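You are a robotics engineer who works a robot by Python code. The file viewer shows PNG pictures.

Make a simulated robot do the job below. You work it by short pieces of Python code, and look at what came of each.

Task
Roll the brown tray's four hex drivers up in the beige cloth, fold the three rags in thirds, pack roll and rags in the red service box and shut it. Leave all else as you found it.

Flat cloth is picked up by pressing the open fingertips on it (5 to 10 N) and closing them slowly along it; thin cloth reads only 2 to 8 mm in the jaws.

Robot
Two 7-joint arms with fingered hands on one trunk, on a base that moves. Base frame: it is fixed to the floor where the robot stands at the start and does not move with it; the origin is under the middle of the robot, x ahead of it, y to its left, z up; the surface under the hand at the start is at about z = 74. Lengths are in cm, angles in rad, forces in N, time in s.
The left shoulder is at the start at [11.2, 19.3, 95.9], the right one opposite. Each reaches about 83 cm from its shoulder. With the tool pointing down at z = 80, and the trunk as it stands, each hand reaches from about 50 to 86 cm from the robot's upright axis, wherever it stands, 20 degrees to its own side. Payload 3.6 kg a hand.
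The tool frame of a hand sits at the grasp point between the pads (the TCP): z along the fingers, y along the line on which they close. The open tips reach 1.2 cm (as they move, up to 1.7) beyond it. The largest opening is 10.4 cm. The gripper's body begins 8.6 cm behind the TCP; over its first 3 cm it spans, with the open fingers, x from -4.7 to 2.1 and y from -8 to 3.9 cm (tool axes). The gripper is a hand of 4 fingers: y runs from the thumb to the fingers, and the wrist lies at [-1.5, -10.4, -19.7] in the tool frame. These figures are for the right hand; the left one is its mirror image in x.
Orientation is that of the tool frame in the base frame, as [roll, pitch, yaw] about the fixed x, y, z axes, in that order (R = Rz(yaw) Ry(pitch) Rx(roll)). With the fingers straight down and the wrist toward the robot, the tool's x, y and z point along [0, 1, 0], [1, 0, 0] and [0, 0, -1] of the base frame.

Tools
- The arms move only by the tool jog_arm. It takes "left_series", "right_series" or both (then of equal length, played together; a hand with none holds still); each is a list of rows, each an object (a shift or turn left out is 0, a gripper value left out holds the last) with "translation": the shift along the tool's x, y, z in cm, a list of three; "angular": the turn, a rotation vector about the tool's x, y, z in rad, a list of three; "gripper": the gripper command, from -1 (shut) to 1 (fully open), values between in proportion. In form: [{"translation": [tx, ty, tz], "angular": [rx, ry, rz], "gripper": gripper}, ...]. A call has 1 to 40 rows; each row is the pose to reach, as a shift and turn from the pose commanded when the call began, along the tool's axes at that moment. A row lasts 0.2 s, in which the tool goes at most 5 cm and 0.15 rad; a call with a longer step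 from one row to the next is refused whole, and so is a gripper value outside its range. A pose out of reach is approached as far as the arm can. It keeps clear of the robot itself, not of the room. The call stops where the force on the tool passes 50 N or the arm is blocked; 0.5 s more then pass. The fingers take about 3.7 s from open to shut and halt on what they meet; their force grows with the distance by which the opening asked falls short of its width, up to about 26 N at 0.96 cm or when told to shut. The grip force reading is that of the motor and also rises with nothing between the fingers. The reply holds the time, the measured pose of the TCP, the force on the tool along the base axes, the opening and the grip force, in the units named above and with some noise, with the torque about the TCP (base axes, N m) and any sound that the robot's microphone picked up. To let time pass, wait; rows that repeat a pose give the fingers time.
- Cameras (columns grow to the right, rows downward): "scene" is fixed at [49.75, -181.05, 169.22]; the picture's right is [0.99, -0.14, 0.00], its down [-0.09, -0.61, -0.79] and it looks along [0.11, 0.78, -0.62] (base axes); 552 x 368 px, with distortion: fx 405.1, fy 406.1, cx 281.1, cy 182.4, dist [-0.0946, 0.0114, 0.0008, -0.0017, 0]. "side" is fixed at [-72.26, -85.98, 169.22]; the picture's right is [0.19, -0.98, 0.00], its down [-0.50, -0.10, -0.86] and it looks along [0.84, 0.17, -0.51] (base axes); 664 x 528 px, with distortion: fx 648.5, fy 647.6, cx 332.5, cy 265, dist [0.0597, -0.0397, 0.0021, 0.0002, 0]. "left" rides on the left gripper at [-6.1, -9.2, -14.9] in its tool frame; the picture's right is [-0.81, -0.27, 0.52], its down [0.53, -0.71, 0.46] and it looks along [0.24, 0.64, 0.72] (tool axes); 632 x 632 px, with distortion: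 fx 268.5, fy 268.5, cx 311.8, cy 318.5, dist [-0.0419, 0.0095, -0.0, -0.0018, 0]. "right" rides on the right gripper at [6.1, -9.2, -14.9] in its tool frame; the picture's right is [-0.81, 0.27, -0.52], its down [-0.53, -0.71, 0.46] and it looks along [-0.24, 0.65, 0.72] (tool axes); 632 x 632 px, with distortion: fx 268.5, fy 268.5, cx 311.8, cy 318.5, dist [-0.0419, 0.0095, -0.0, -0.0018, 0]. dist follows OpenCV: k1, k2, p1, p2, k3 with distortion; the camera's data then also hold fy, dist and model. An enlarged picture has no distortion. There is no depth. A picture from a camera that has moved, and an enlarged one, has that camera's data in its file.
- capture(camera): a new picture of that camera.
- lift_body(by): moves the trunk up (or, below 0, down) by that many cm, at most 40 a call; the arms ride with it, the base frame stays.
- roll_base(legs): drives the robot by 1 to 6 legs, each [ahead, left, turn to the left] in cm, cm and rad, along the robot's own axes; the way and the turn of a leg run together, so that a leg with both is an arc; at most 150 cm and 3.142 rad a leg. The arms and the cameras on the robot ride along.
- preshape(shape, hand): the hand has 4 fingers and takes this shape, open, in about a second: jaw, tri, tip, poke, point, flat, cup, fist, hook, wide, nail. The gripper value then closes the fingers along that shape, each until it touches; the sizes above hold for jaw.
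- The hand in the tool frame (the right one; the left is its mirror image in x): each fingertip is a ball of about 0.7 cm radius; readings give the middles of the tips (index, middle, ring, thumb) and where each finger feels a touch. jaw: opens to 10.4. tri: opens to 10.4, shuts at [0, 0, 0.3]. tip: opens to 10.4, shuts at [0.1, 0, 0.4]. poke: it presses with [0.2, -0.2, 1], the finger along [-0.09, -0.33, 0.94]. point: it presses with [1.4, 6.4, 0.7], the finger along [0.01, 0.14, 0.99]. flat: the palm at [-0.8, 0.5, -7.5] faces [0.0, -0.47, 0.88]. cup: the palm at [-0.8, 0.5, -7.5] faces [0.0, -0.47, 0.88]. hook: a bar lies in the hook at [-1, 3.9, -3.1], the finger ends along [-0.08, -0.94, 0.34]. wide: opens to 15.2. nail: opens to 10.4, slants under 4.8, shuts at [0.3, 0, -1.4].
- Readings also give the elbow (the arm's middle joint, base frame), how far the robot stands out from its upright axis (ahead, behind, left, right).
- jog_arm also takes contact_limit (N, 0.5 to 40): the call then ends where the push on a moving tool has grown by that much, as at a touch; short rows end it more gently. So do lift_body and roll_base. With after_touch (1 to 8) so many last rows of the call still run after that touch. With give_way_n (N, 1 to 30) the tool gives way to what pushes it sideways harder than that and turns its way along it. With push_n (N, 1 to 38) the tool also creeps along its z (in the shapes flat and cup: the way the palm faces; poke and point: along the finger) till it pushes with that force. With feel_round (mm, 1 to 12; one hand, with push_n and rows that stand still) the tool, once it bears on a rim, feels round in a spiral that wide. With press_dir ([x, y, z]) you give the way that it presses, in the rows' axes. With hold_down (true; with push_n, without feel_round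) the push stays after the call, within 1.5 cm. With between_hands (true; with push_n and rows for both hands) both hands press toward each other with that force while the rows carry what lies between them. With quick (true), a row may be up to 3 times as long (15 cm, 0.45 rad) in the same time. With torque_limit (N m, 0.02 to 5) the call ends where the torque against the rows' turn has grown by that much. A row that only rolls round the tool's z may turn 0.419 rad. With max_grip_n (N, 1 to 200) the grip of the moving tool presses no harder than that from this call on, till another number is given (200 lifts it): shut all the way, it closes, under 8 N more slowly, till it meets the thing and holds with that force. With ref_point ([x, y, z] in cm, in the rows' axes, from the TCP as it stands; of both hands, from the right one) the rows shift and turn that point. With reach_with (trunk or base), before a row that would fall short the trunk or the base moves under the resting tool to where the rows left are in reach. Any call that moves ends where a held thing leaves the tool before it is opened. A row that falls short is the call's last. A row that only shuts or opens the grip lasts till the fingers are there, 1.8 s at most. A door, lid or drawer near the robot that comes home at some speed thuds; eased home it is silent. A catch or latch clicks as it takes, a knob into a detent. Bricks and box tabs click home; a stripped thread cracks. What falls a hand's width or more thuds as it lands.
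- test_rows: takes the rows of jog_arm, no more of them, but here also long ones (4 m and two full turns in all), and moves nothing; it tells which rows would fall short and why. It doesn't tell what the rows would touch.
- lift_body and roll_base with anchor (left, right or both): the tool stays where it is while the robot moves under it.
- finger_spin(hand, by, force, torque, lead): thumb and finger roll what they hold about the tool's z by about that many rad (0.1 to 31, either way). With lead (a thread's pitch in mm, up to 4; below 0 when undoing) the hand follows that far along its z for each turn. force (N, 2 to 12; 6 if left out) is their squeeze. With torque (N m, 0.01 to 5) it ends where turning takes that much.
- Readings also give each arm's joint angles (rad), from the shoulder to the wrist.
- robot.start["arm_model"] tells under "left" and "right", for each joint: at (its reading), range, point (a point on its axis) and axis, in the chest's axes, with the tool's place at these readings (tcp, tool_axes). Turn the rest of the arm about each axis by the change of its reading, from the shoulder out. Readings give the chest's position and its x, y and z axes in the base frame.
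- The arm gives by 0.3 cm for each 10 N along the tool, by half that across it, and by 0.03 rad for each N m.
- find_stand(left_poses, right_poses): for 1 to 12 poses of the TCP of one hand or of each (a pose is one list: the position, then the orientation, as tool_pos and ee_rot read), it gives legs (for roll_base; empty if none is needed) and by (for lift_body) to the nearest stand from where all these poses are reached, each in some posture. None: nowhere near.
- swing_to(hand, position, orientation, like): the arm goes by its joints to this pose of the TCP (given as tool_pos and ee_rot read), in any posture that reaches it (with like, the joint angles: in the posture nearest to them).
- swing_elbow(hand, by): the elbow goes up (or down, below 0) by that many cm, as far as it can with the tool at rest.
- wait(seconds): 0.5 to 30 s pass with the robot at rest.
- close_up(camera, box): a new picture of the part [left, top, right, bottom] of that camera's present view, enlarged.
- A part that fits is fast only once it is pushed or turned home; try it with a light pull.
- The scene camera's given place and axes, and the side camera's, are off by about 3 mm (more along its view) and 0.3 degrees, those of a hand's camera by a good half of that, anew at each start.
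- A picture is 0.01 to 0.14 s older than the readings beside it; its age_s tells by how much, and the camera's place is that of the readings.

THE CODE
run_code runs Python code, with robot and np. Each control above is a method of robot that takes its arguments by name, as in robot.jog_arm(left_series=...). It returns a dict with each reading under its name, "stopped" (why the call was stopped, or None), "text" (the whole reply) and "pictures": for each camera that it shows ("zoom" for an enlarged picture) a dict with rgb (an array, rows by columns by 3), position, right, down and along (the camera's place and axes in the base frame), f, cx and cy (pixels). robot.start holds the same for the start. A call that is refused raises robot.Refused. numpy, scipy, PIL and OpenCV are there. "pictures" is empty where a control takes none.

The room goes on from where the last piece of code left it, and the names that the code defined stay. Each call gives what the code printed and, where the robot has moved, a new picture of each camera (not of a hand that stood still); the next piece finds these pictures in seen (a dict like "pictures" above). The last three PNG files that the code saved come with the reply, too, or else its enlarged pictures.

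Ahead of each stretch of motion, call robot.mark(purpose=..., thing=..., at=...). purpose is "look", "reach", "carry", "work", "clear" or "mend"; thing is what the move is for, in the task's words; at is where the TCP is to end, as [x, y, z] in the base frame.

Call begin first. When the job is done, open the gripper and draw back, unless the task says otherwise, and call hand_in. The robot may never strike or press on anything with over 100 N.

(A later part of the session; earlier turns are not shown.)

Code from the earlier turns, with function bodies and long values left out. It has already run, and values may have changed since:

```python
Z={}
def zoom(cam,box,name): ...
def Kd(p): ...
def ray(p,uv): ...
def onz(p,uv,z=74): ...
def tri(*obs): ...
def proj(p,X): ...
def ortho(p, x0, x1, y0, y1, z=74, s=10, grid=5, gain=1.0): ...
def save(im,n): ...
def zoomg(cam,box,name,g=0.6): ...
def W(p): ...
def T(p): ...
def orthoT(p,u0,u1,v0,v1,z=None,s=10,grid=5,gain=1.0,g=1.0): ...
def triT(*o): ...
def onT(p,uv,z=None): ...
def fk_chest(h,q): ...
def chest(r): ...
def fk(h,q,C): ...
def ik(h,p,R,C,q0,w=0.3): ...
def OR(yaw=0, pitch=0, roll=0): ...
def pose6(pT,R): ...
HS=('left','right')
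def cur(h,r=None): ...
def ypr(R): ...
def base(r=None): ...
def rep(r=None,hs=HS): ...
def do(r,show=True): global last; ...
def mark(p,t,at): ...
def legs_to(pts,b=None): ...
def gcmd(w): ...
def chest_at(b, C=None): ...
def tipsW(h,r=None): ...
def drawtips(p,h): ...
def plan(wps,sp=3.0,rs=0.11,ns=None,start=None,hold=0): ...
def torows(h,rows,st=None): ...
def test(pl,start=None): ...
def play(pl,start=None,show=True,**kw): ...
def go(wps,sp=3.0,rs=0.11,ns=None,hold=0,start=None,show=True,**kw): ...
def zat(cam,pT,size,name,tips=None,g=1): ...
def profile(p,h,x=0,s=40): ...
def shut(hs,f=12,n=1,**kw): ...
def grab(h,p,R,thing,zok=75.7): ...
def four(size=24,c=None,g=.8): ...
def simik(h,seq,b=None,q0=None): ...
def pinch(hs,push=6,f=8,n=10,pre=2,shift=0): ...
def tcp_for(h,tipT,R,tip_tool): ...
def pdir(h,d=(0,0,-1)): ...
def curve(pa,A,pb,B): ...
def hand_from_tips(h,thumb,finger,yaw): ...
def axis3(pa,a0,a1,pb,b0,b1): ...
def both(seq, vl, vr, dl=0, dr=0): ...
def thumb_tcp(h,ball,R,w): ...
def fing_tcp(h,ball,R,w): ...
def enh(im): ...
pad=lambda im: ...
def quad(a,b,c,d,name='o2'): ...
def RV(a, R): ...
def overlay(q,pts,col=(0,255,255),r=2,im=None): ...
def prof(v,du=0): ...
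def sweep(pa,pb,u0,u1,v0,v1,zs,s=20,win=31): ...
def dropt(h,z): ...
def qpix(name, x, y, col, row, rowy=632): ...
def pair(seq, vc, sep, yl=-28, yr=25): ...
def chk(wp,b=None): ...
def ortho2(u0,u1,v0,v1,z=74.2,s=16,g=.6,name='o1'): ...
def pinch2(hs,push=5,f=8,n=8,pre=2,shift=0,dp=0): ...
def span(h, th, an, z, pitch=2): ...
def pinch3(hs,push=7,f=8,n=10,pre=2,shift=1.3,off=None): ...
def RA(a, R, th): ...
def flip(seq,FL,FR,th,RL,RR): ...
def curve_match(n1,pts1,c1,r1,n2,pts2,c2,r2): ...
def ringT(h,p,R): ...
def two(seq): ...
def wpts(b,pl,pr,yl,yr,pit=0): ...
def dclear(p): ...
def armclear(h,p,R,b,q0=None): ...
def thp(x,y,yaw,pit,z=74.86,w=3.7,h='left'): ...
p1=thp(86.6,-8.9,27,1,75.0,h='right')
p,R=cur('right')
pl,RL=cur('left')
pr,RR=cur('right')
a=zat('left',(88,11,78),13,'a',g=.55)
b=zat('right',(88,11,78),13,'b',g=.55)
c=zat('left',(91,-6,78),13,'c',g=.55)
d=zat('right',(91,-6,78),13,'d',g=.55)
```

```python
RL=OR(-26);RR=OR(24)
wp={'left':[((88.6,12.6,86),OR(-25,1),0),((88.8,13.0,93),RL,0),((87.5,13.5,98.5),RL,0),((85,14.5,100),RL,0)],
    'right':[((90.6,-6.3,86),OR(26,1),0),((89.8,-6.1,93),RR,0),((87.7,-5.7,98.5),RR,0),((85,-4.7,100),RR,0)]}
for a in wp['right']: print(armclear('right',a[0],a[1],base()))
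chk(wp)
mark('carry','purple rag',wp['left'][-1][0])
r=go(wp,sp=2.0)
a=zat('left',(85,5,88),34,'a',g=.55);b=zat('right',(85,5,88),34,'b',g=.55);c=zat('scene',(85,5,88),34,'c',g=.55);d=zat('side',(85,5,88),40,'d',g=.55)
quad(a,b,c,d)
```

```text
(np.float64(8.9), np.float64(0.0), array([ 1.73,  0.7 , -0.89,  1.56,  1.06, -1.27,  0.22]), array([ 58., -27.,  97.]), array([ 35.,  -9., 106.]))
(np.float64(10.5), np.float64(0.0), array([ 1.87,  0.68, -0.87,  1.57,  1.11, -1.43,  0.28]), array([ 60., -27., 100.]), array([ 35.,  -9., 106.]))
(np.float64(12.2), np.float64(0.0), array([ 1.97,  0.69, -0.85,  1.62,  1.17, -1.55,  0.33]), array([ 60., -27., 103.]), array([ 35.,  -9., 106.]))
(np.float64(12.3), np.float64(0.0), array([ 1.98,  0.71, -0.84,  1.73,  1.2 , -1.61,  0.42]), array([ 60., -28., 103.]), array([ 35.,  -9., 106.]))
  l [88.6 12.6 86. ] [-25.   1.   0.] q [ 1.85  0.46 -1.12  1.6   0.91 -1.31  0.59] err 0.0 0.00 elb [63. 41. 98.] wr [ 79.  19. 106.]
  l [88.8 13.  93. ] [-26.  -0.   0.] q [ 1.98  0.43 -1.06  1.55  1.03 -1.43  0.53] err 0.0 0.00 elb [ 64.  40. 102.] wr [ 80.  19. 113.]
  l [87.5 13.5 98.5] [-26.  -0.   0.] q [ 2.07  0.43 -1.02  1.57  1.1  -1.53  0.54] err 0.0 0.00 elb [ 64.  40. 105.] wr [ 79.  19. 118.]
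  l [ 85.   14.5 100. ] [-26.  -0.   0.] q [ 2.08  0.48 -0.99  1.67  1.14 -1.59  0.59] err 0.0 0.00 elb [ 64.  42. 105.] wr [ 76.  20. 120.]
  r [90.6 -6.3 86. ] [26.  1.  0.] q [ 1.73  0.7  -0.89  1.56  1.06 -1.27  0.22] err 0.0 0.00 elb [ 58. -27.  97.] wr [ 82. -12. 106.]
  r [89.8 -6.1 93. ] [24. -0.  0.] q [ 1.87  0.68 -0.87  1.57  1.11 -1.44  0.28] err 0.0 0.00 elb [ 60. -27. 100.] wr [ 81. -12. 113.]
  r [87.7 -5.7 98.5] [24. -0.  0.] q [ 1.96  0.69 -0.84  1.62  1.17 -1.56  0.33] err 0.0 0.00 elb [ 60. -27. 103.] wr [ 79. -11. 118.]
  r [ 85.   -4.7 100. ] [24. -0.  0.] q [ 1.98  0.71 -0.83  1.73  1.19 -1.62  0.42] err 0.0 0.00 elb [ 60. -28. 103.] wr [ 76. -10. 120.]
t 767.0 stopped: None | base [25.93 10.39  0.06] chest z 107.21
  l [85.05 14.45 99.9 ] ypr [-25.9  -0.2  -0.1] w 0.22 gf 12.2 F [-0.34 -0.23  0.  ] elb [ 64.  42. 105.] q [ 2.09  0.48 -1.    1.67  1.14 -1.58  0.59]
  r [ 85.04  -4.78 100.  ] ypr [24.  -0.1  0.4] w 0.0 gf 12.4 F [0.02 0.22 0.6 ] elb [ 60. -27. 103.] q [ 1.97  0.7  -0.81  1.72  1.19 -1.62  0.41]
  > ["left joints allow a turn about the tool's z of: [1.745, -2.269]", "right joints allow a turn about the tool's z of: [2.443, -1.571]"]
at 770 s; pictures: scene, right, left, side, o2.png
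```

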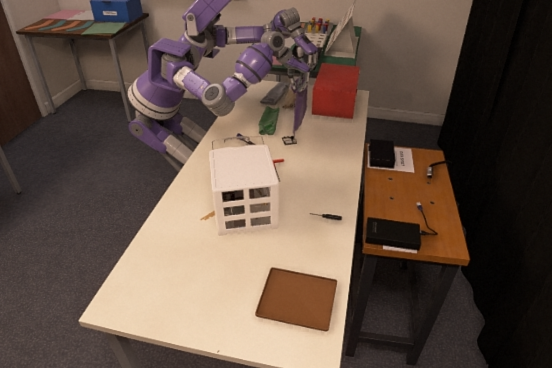

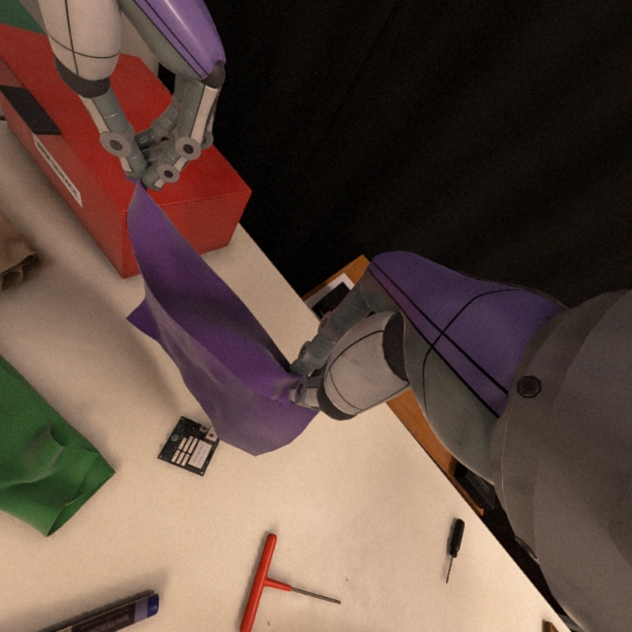

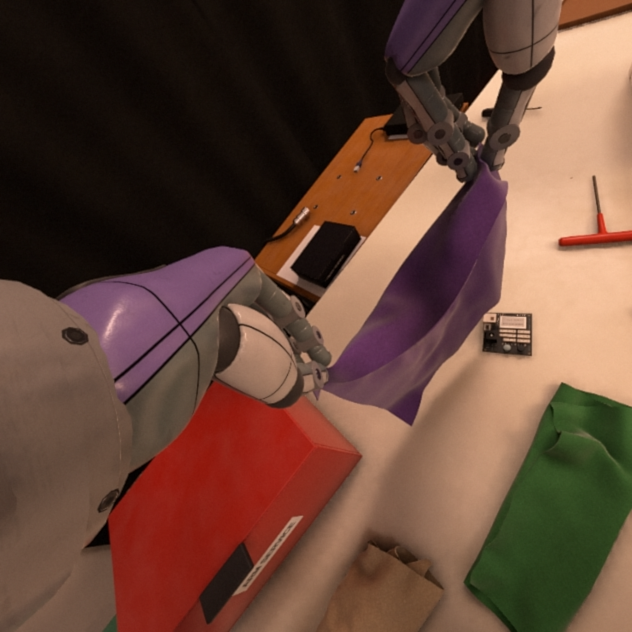

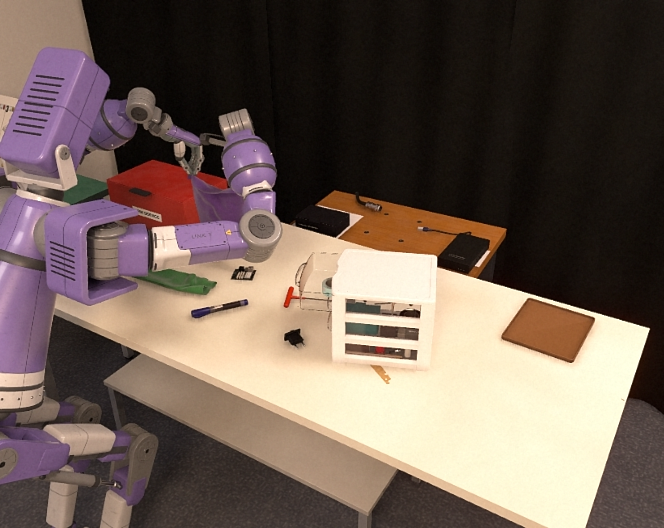

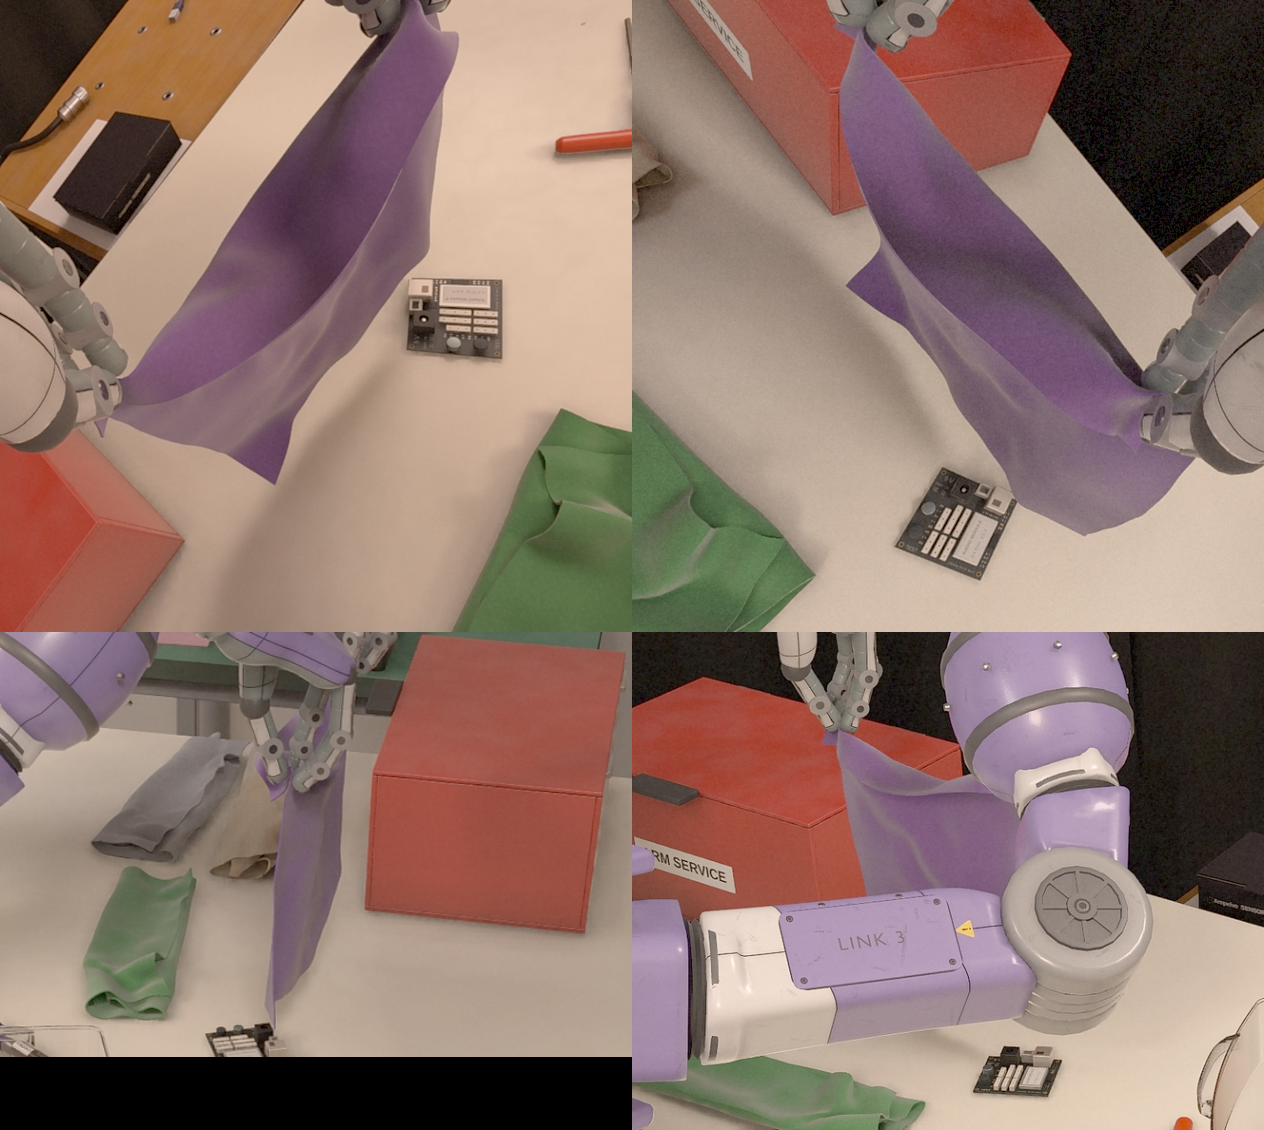

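```python
print('bottom left',triT(qpix('a',276,485,0,0),qpix('b',847,286,1,0)))
print('bottom right',triT(qpix('a',428,255,0,0),qpix('b',1085,535,1,0)),triT(qpix('c',275,1028,0,1),qpix('b',1085,535,1,0)))
print('top left tip',triT(qpix('a',103,437,0,0),qpix('b',836,28,1,0)))
print('top right tip',triT(qpix('a',458,35,0,0),qpix('b',1137,452,1,0)))
curve_match('a',[(200,375),(270,335),(330,290),(380,215),(420,140)],0,0,'b',[(852,60),(842,100),(850,160),(880,240),(930,310),(1000,370),(1060,410),(1137,452)],1,0)
curve_match('a',[(170,315),(215,255),(270,175),(330,105)],0,0,'b',[(865,40),(910,95),(970,165),(1040,235),(1100,320),(1145,380)],1,0)
```

```text
bottom left (array([84.07, 13.76, 77.57]), array([0.19, 0.19]))
bottom right (array([ 89.48, -13.21,  64.72]), array([1.3, 1.3])) (array([ 85.12, -10.35,  80.42]), array([0.57, 0.57]))
top left tip (array([85.04, 16.2 , 97.16]), array([0.06, 0.06]))
top right tip (array([83.32, -5.93, 97.27]), array([0.26, 0.26]))
(200, 375) [([82.8, 11.8, 98.1], 0.01)]
(270, 335) [([81.5, 9.2, 98.1], 0.01), ([102.0, -1.0, 51.6], 0.01)]
(330, 290) [([80.9, 6.7, 97.9], 0.01), ([85.0, 2.8, 87.2], 0.0)]
(380, 215) [([79.7, 5.1, 101.1], 0.0), ([82.8, 0.8, 93.4], 0.01)]
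(420, 140) [([78.9, 4.4, 103.7], 0.01), ([82.1, -1.2, 96.4], 0.0)]
(170, 315) [([83.1, 11.0, 101.5], 0.09), ([90.6, 9.5, 90.5], 0.01), ([105.2, 6.4, 68.8], 0.01)]
(215, 255) [([81.9, 9.1, 103.3], 0.06), ([86.5, 6.9, 96.6], 0.0), ([95.6, 2.5, 83.2], 0.01)]
(270, 175) [([80.8, 7.3, 105.1], 0.09), ([84.6, 4.1, 99.7], 0.0), ([87.0, 2.1, 96.3], 0.0)]
(330, 105) [([80.2, 5.6, 105.9], 0.0), ([80.6, 5.0, 105.2], 0.0), ([87.7, -3.5, 94.7], 0.0)]
at 770 s; pictures: none, as the robot has not moved
```

```python
mark('carry','purple rag',[44.6,23.6,98.5])
r=robot.roll_base(legs=legs_to([(3,13.5,0)]));do(r)
def pp2(L,Rr,vl=23.6,vr=3.7,yl=-26,yr=24):
    return {'left':[([a[0],vl+(a[4] if len(a)>4 else 0),a[1]],RV(a[2],OR(yl)),a[3]) for a in L],'right':[([a[0],vr+(a[4] if len(a)>4 else 0),a[1]],RV(a[2],OR(yr)),a[3]) for a in Rr]}
if not r['stopped']:
    wp=pp2([(53,100.5,4,0,-2.2),(46,99.2,8,0),(44.6,98.0,10,0)],[(53,99,4,0,-1.8),(46,97.1,8,0),(44.6,95.8,10,0)])
    chk(wp)
    r=go(wp,sp=2.0)
a=zat('left',(45,13,86),34,'a',g=.55);b=zat('right',(45,13,86),34,'b',g=.55);c=zat('scene',(45,13,86),34,'c',g=.55);d=zat('side',(45,13,86),40,'d',g=.55)
quad(a,b,c,d)
```

```text
t 771.9 stopped: None | base [ 4.85 13.68  0.  ] chest z 107.22
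  l [63.34 17.59 99.97] ypr [-25.8   0.    0.1] w 0.22 gf 12.0 F [-0.02 -0.22  0.3 ] elb [ 42.  45. 105.] q [ 2.09  0.48 -1.    1.67  1.14 -1.58  0.59]
  r [ 63.37  -1.66 100.04] ypr [24.1 -0.   0. ] w 0.0 gf 11.8 F [-0.26  0.12  1.1 ] elb [ 38. -24. 103.] q [ 1.97  0.7  -0.81  1.72  1.19 -1.62  0.41]
  l [ 53.   21.4 100.5] [-26.  -4.  -2.] q [ 2.07  0.68 -0.91  2.05  1.33 -1.72  0.79] err 0.0 0.00 elb [ 39.  51. 105.] wr [ 46.  27. 121.]
  l [46.  23.6 99.2] [-26.  -7.  -4.] q [ 2.03  0.81 -0.85  2.28  1.49 -1.76  0.93] err 0.0 0.00 elb [ 36.  54. 105.] wr [ 40.  30. 120.]
  l [44.6 23.6 98. ] [-26.  -9.  -4.] q [ 2.01  0.83 -0.85  2.32  1.51 -1.76  0.97] err 0.0 0.00 elb [ 36.  54. 104.] wr [ 39.  30. 119.]
  r [53.   1.9 99. ] [24. -4.  2.] q [ 1.94  0.75 -0.79  2.1   1.29 -1.76  0.74] err 0.0 0.00 elb [ 37. -26. 102.] wr [ 45.  -4. 119.]
  r [46.   3.7 97.1] [24. -7.  3.] q [ 1.91  0.76 -0.79  2.32  1.39 -1.83  0.98] err 0.0 0.00 elb [ 37. -26. 102.] wr [ 40.  -2. 118.]
  r [44.6  3.7 95.8] [24. -9.  4.] q [ 1.88  0.77 -0.79  2.36  1.41 -1.82  1.01] err 0.0 0.00 elb [ 37. -26. 101.] wr [ 39.  -2. 117.]
t 775.5 stopped: None | base [ 4.8  13.68  0.  ] chest z 107.17
  l [44.51 23.6  98.  ] ypr [-26.2  -9.2  -4.4] w 0.22 gf 11.8 F [-0.21 -0.29  0.4 ] elb [ 36.  54. 105.] q [ 2.04  0.84 -0.89  2.32  1.52 -1.73  0.97]
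  r [44.53  3.65 95.75] ypr [24.3 -9.5  4.2] w 0.0 gf 12.4 F [-0.02 -0.22  0.7 ] elb [ 36. -27. 103.] q [ 1.98  0.83 -0.9   2.35  1.45 -1.74  1.03]
  > ["left joints allow a turn about the tool's z of: [3.665, -2.443]", "right joints allow a turn about the tool's z of: [2.443, -3.665]"]
at 776 s; pictures: scene, right, left, side, o2.png
```

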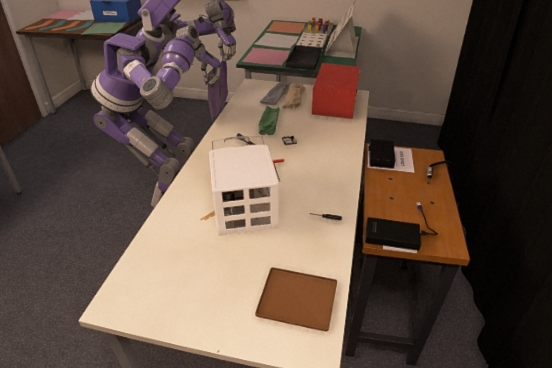

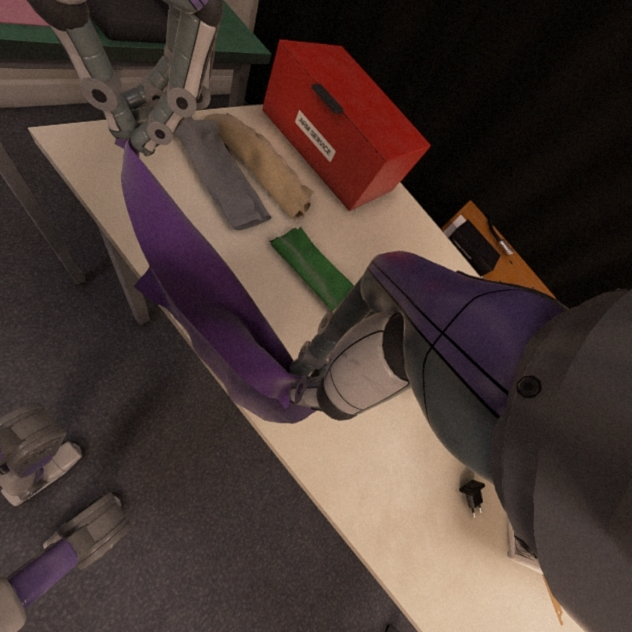

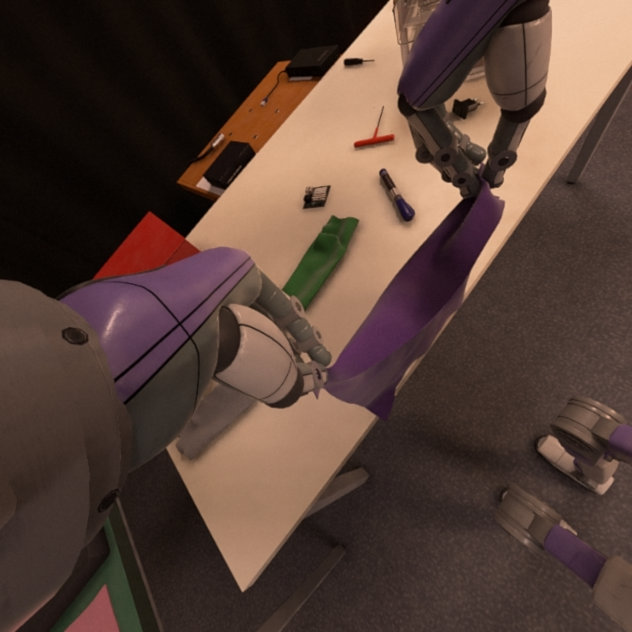

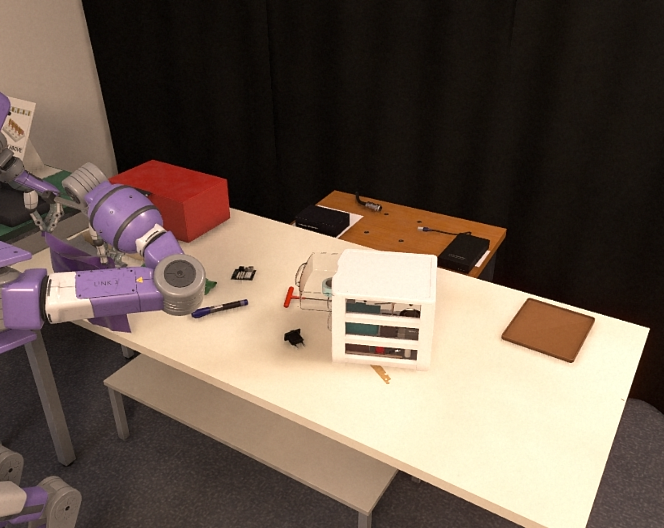

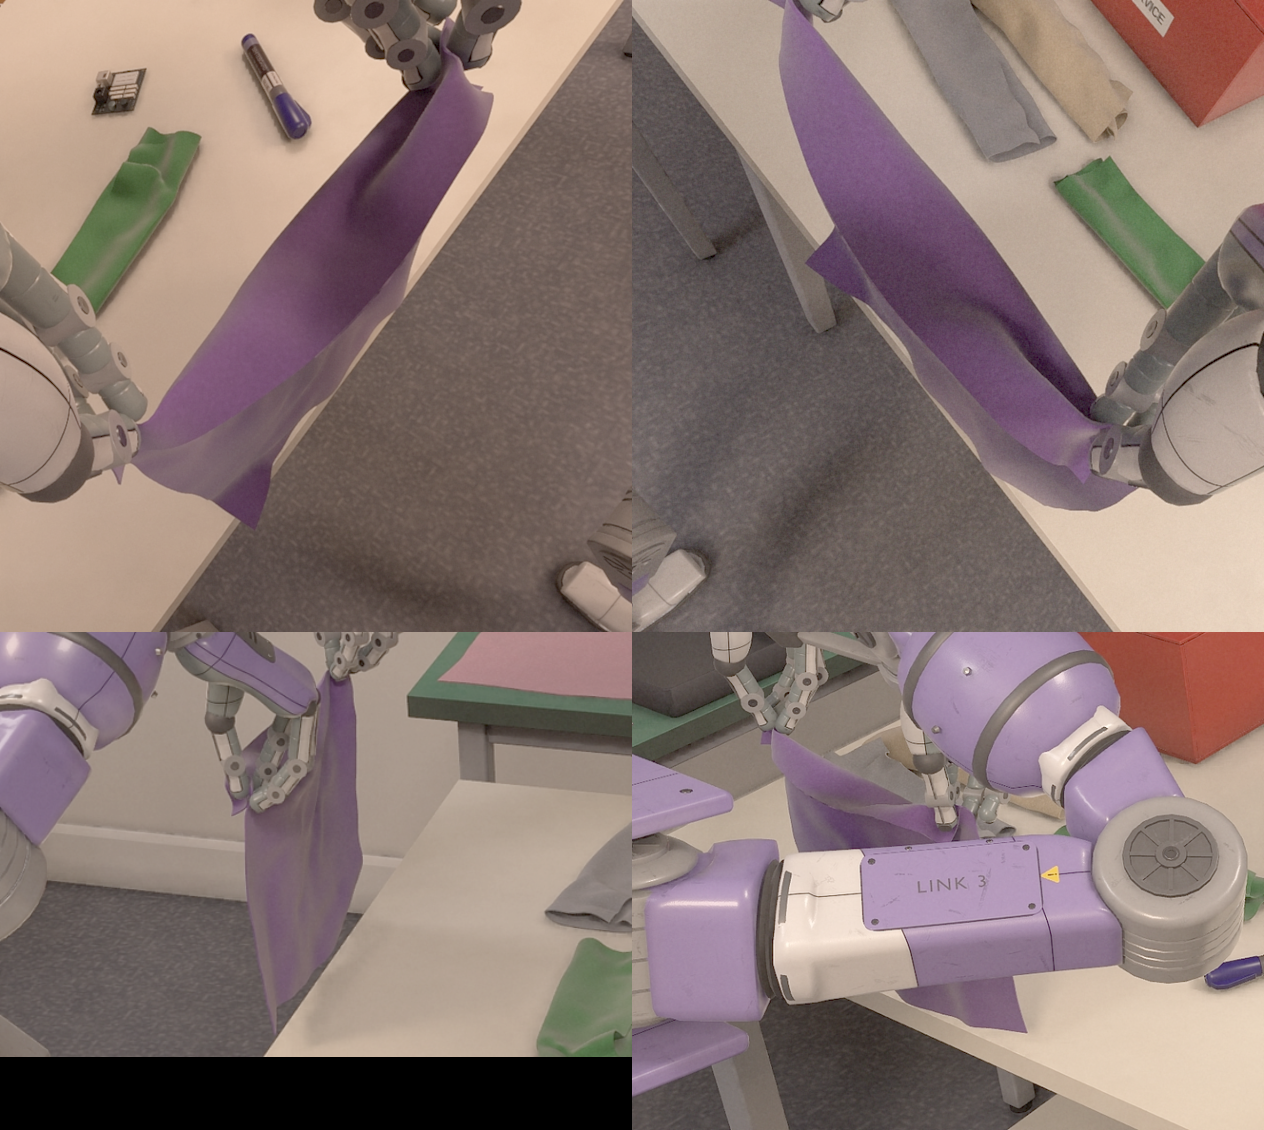

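```python
print('bottom left',triT(qpix('a',256,528,0,0),qpix('b',806,262,1,0)))
print('bottom right',triT(qpix('c',276,1034,0,1),qpix('d',1027,1033,1,1)))
print('top left tip',triT(qpix('a',120,486,0,0),qpix('d',762,744,1,1)))
for nm,pts in (('a',[(200,560),(560,90)]),('b',[(740,150),(1100,615)])):
    for x,y in pts:
        p,uv=qpix(nm,x,y,0 if nm=='a' else 1,0);print('table edge',onT(p,uv,74))
for x,y in [(1055,180),(1165,305),(1112,158)]:
    p,uv=qpix('b',x,y,1,0);print('green',onT(p,uv,75))
for x,y in [(200,135),(100,310),(148,128)]:
    p,uv=qpix('a',x,y,0,0);print('green',onT(p,uv,75))
for x,y in [(988,160),(1055,140)]:
    p,uv=qpix('b',x,y,1,0);print('grey',onT(p,uv,74.6))
```

```text
bottom left (array([42.19, 24.52, 76.35]), array([0.03, 0.03]))
bottom right (array([44.35,  0.46, 75.99]), array([0.25, 0.25]))
top left tip (array([43.9 , 25.35, 95.69]), array([0.11, 0.11]))
table edge [44.36 29.06 74.  ]
table edge [ 43.33 -16.16  74.  ]
table edge [43.73 36.26 74.  ]
table edge [43.47 -8.35 74.  ]
green [64.66 22.84 75.  ]
green [65.44  6.53 75.  ]
green [72.41 22.37 75.  ]
green [67.72 -1.89 75.  ]
green [64.34 18.21 75.  ]
green [73.82 -0.63 75.  ]
grey [60.34 27.61 74.6 ]
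grey [68.21 26.93 74.6 ]
at 776 s; pictures: none, as the robot has not moved
```

```python
wp=pp2([(48.3,95.0,10,0),(53.3,90.6,10,0),(58.8,88.6,10,0),(63.9,84.2,10,0)],[(47.7,93.0,10,0),(52.3,89,10,0),(57.6,87.4,10,0),(62.2,83.6,10,0)],vl=23.7,vr=3.7)
mark('work','purple rag',wp['left'][-1][0])
r=go(wp,sp=1.7)
ortho2(42,72,-6,32,z=74.1,s=15)
zat('scene',(56,12,77),26,'a',g=.6)
save(Z['a']['im'],'s1')
```

```text
t 780.0 stopped: None | base [ 4.8  13.68  0.  ] chest z 107.26
  l [64.01 23.66 84.23] ypr [-26.3  -8.7  -4.5] w 0.22 gf 12.3 F [-0.8  -0.72 -0.1 ] elb [39. 49. 98.] q [ 1.83  0.64 -1.09  1.61  1.16 -1.36  0.43]
  r [62.35  3.77 83.75] ypr [24.2 -8.7  4. ] w 0.0 gf 12.0 F [-0.15 -0.16  0.5 ] elb [ 38. -23.  98.] q [ 1.8   0.66 -1.09  1.71  1.11 -1.38  0.54]
  > ["left joints allow a turn about the tool's z of: [1.571, -2.269]", "right joints allow a turn about the tool's z of: [2.443, -1.745]"]
at 780 s; pictures: scene, right, left, side, o1.png, s1.png
```

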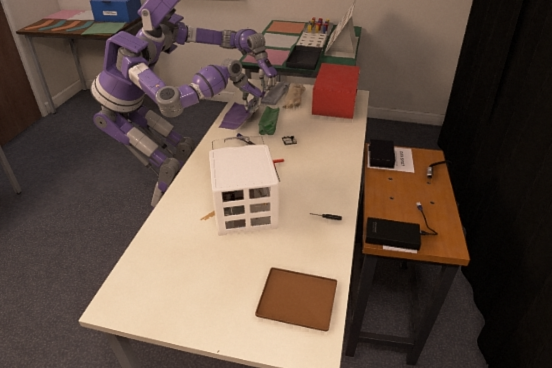

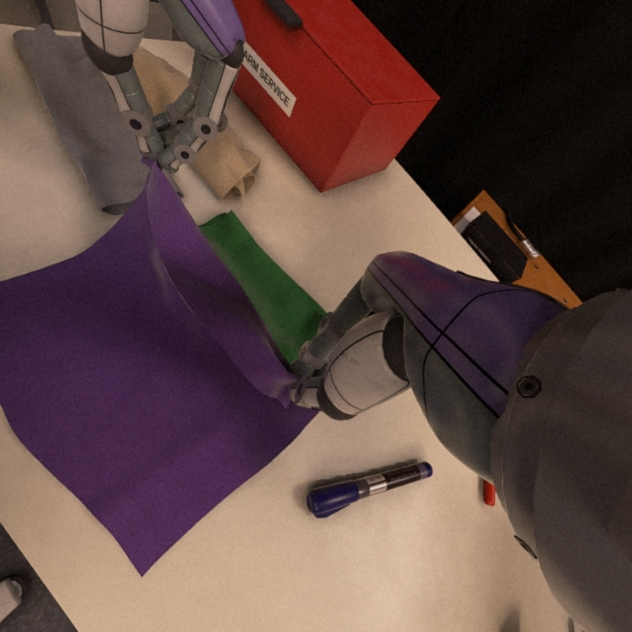

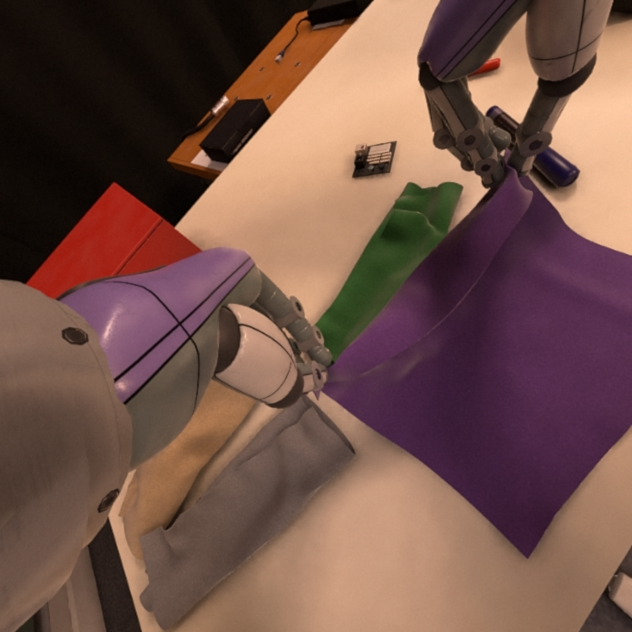

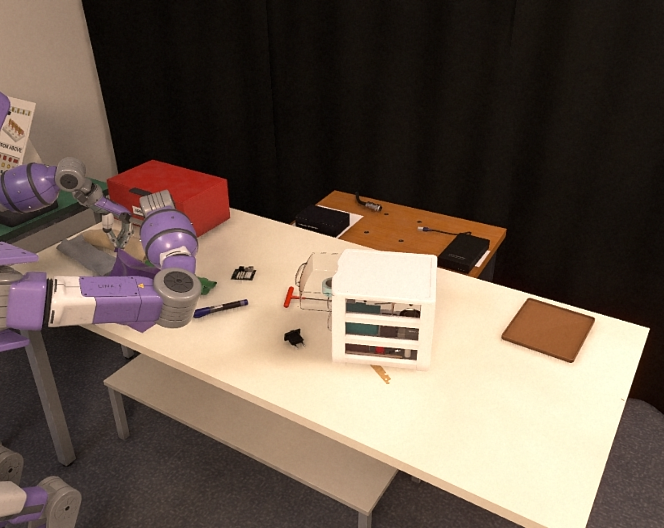

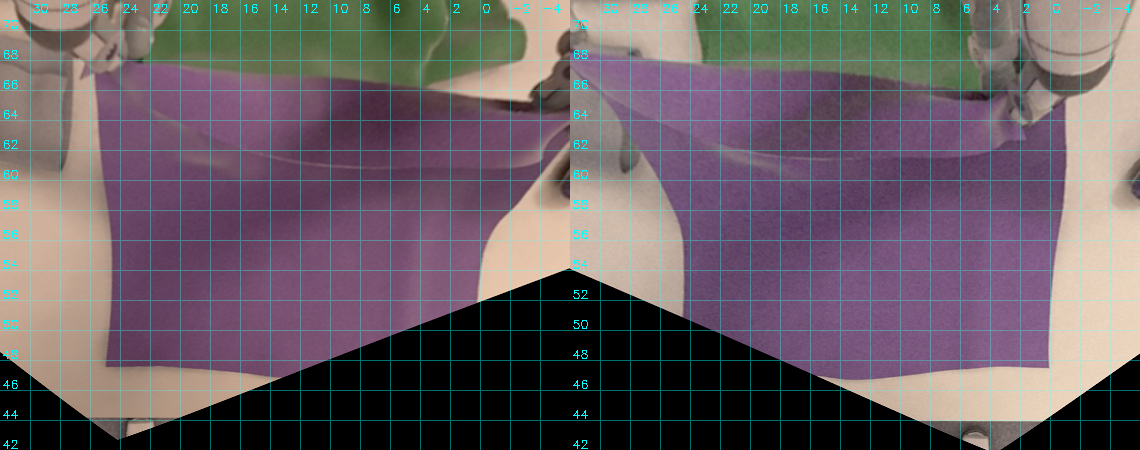

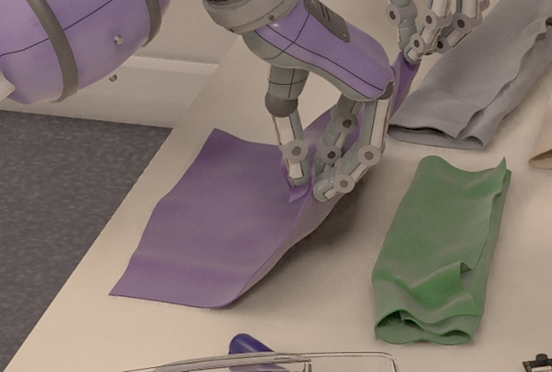

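```python
wp=pp2([(64.2,82.3,9,0),(61,81.3,6,0),(57.0,79.4,10,0),(57.7,77.6,10,0),(58.4,76.1,10,0)],[(63.7,81.0,9,0),(61.7,80.2,6,0),(58.8,79.3,10,0),(59.6,77.6,10,0),(60.3,76.1,10,0)],vl=23.7,vr=3.7)
mark('work','purple rag',wp['left'][-1][0])
r=go(wp,sp=1.2)
ortho2(42,72,-6,32,z=74.4,s=15)
zat('scene',(56,12,77),24,'a',g=.6)
save(Z['a']['im'],'s1')
```

```text
t 783.4 stopped: None | base [ 4.8  13.68  0.  ] chest z 107.18
  l [58.39 23.67 76.1 ] ypr [-26.4  -9.3  -4.1] w 0.22 gf 12.1 F [-0.03  0.09  0.5 ] elb [35. 52. 94.] q [ 1.64  0.74 -1.15  1.83  1.01 -1.25  0.56]
  r [60.24  3.74 76.06] ypr [24.5 -9.2  4. ] w 0.0 gf 11.9 F [-0.25 -0.2   0.6 ] elb [ 36. -24.  94.] q [ 1.66  0.69 -1.15  1.76  1.   -1.25  0.58]
  > ["left joints allow a turn about the tool's z of: [2.094, -2.967]", "right joints allow a turn about the tool's z of: [2.618, -1.92]"]
at 784 s; pictures: scene, right, left, side, o1.png, s1.png
```

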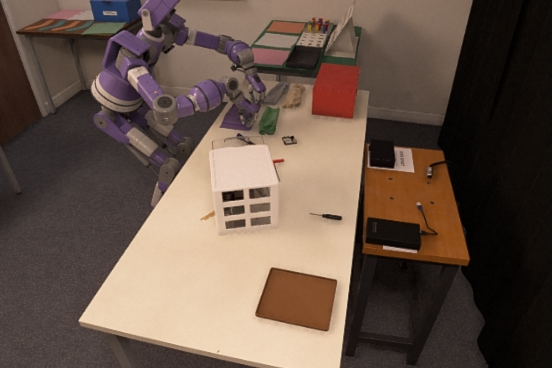

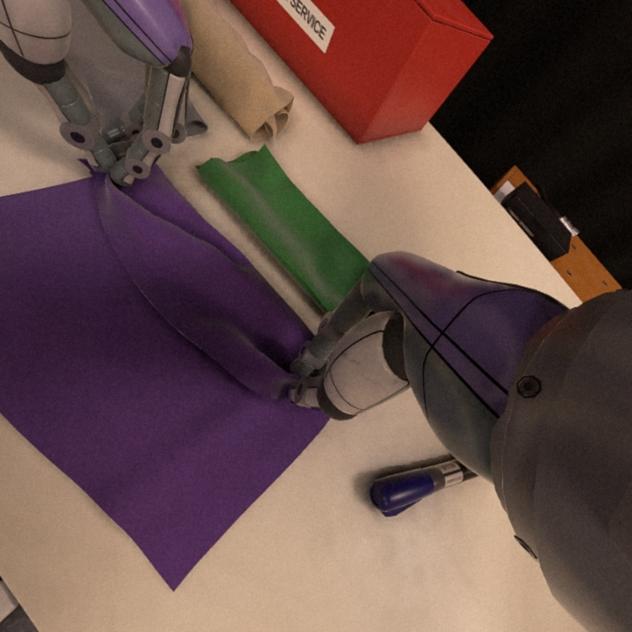

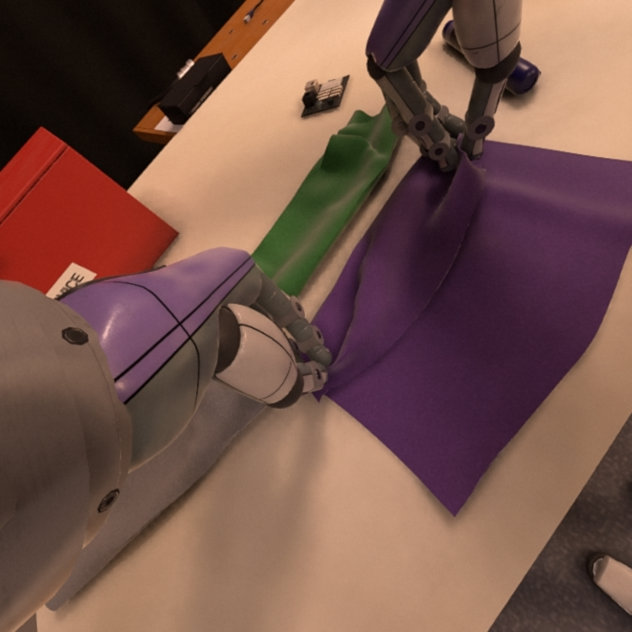

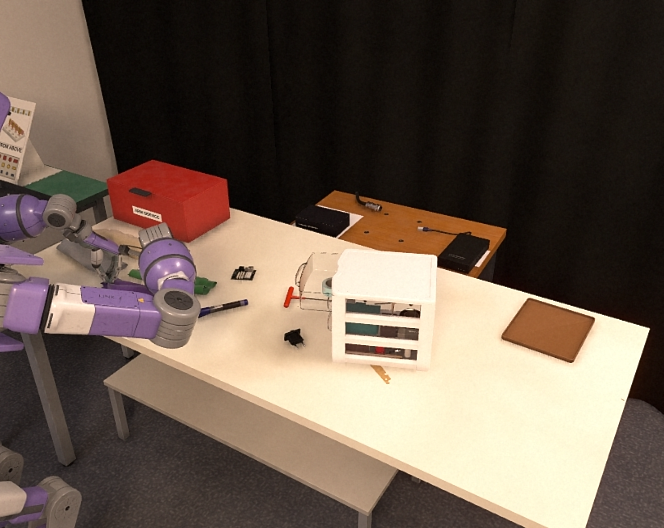

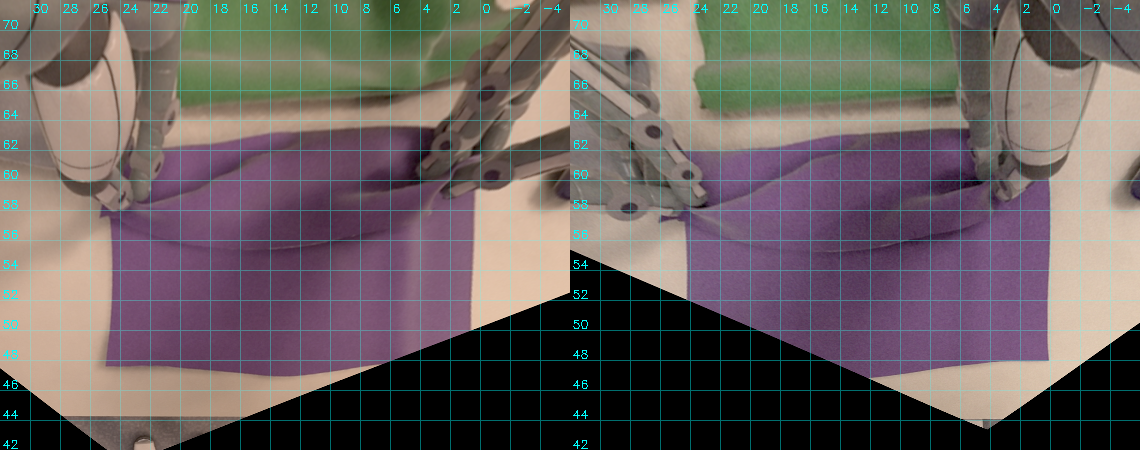

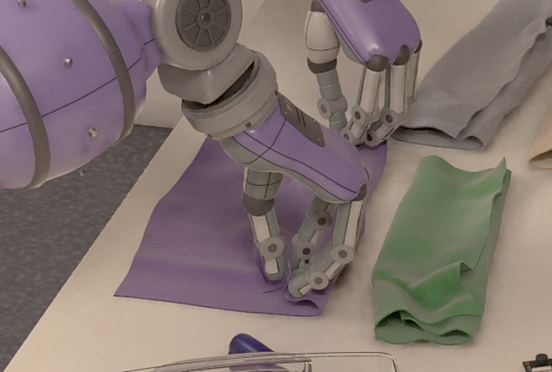

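```python
wp=pp2([(60.3,79.3,10,0,.2),(63.4,81.3,9,0,.4),(62.2,80.6,9,0,.4),(60.0,79.0,10,0,.4),(59.0,77.5,10,0,.4),(58.6,76.1,10,0,.4)],[(60.3,77.6,10,0,0),(61.3,79.2,10,0,-.1),(60.8,79.1,10,0,-.1),(59.9,78.4,10,0,-.1),(60.0,77.3,10,0,-.1),(60.3,76.1,10,0,-.1)],vl=23.7,vr=3.7)
mark('mend','purple rag',wp['left'][-1][0])
r=go(wp,sp=1.1)
ortho2(42,72,-6,32,z=74.4,s=15)
a=zat('left',(59,17,75),20,'a',g=.5);b=zat('right',(59,12,75),24,'b',g=.5)
save(np.hstack([a['im'],b['im']]),'s1')
```

```text
t 787.1 stopped: None | base [ 4.8  13.68  0.  ] chest z 107.27
  l [58.55 24.11 76.1 ] ypr [-26.4  -8.9  -4.7] w 0.22 gf 11.9 F [-0.52 -0.62  0.7 ] elb [35. 52. 94.] q [ 1.63  0.75 -1.14  1.82  1.02 -1.23  0.55]
  r [60.31  3.61 76.14] ypr [24.6 -9.1  4.1] w 0.0 gf 12.4 F [-0.28 -0.1   0.9 ] elb [ 36. -24.  94.] q [ 1.65  0.69 -1.14  1.75  0.99 -1.26  0.56]
  > ["left joints allow a turn about the tool's z of: [2.094, -2.967]", "right joints allow a turn about the tool's z of: [2.618, -1.92]"]
at 787 s; pictures: scene, left, side, o1.png, s1.png
```

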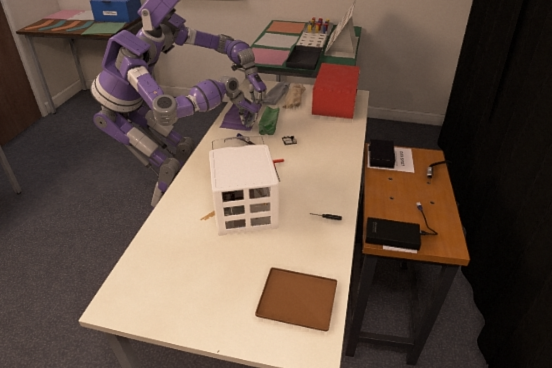

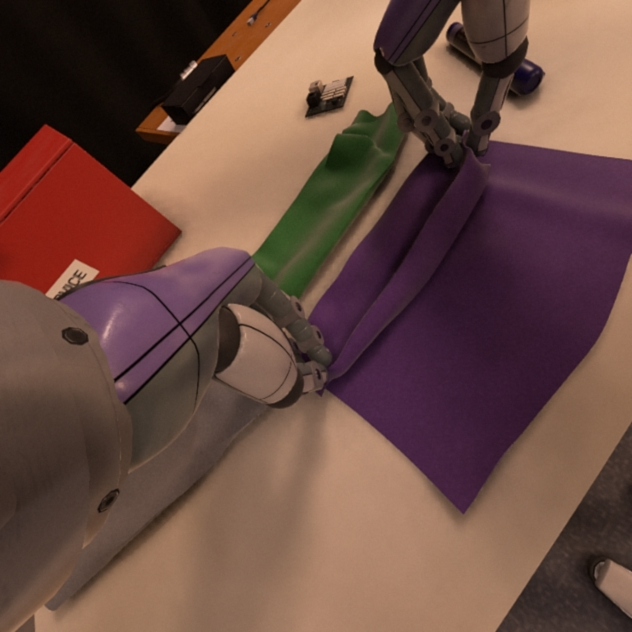

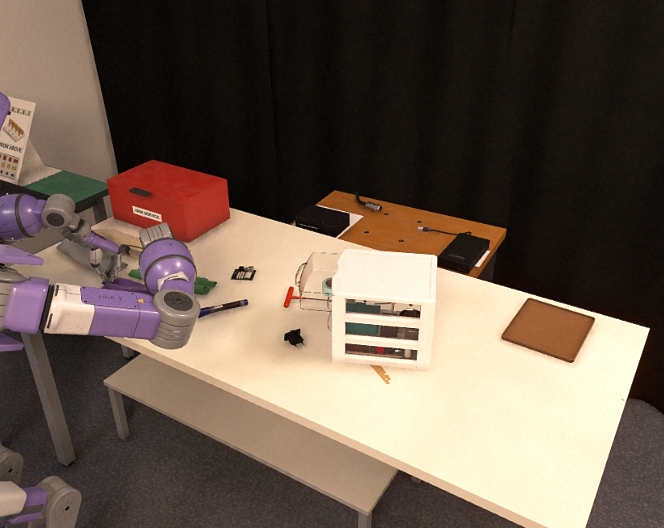

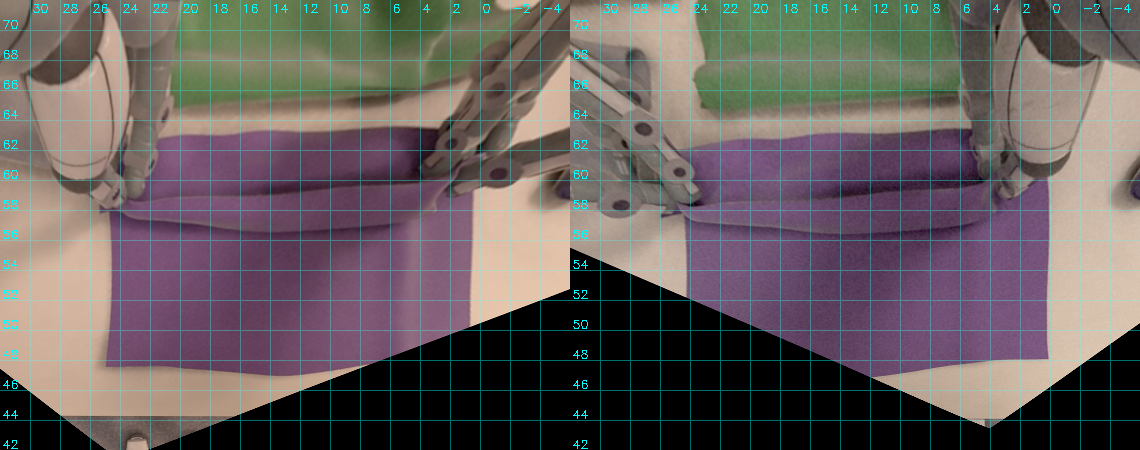

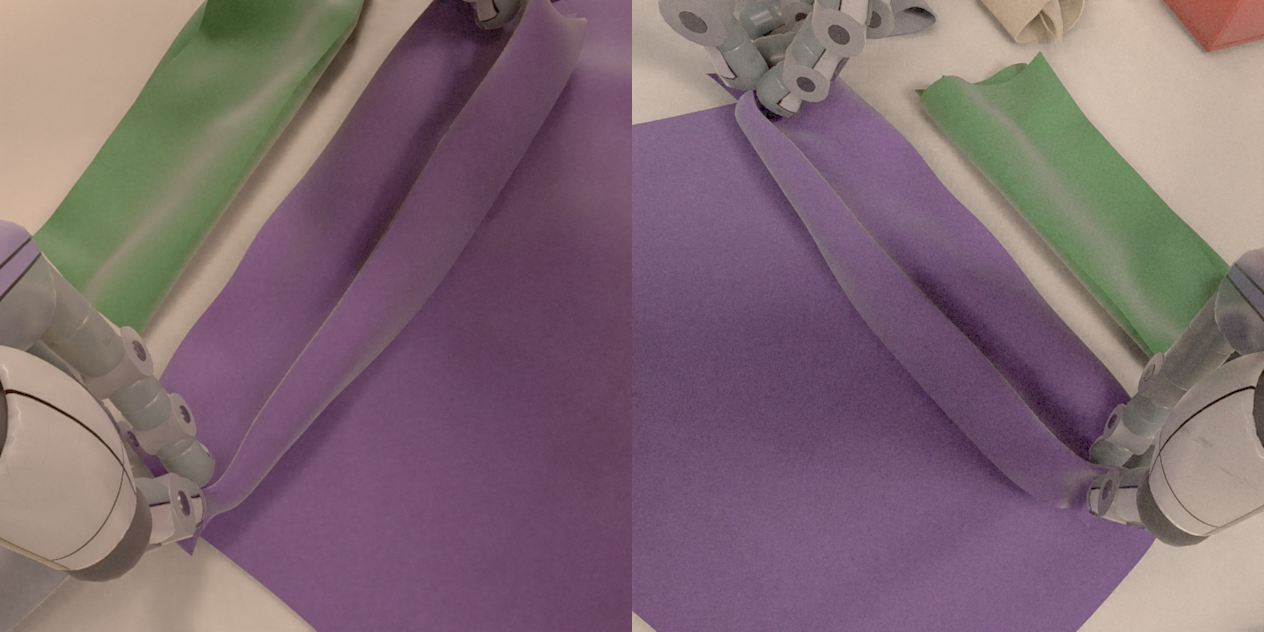

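```python
mark('work','purple rag',[57.9,23.9,76])
r=go(pp2([(57.9,76.0,10,0,.2)],[(59.5,76.0,10,0,0)],vl=23.7,vr=3.7),ns=[3],show=False)
mark('clear','purple rag',[56,24.5,80.5])
r=go(pp2([(56.6,76.0,8,3.0,.8)],[(58.2,76.0,8,3.0,-.6)],vl=23.7,vr=3.7),ns=[6],show=False)
r=go(pp2([(56.3,77.2,7,3.6,.9),(55,80.5,4,4,.7)],[(57.9,77.2,7,3.6,-.7),(56,80.5,4,4,-.7)],vl=23.7,vr=3.7),sp=1.2)
ortho2(42,72,-6,32,z=74.3,s=15)
a=zat('left',(58,20,75),16,'a',g=.5);b=zat('right',(58,5,75),16,'b',g=.5);c=zat('scene',(56,12,76),20,'c',g=.55);d=zat('right',(58,20,75),16,'d',g=.5)
quad(a,b,c,d)
```

```text
t 791.7 stopped: None | base [ 4.8  13.68  0.  ] chest z 107.13
  l [55.07 24.44 80.49] ypr [-26.   -3.7  -1.9] w 3.95 gf 0.1 F [0.18 0.39 0.5 ] elb [33. 55. 96.] q [ 1.66  0.87 -1.12  2.09  0.96 -1.29  0.7 ]
  r [56.04  3.02 80.52] ypr [23.9 -3.7  2.1] w 3.85 gf 0.1 F [-0.06 -0.13  0.7 ] elb [ 34. -27.  96.] q [ 1.66  0.83 -1.11  2.06  0.94 -1.32  0.73]
  > ["left joints allow a turn about the tool's z of: [3.491, -2.269]", "right joints allow a turn about the tool's z of: [2.269, -3.491]"]
at 792 s; pictures: scene, right, left, side, o1.png, o2.png
```

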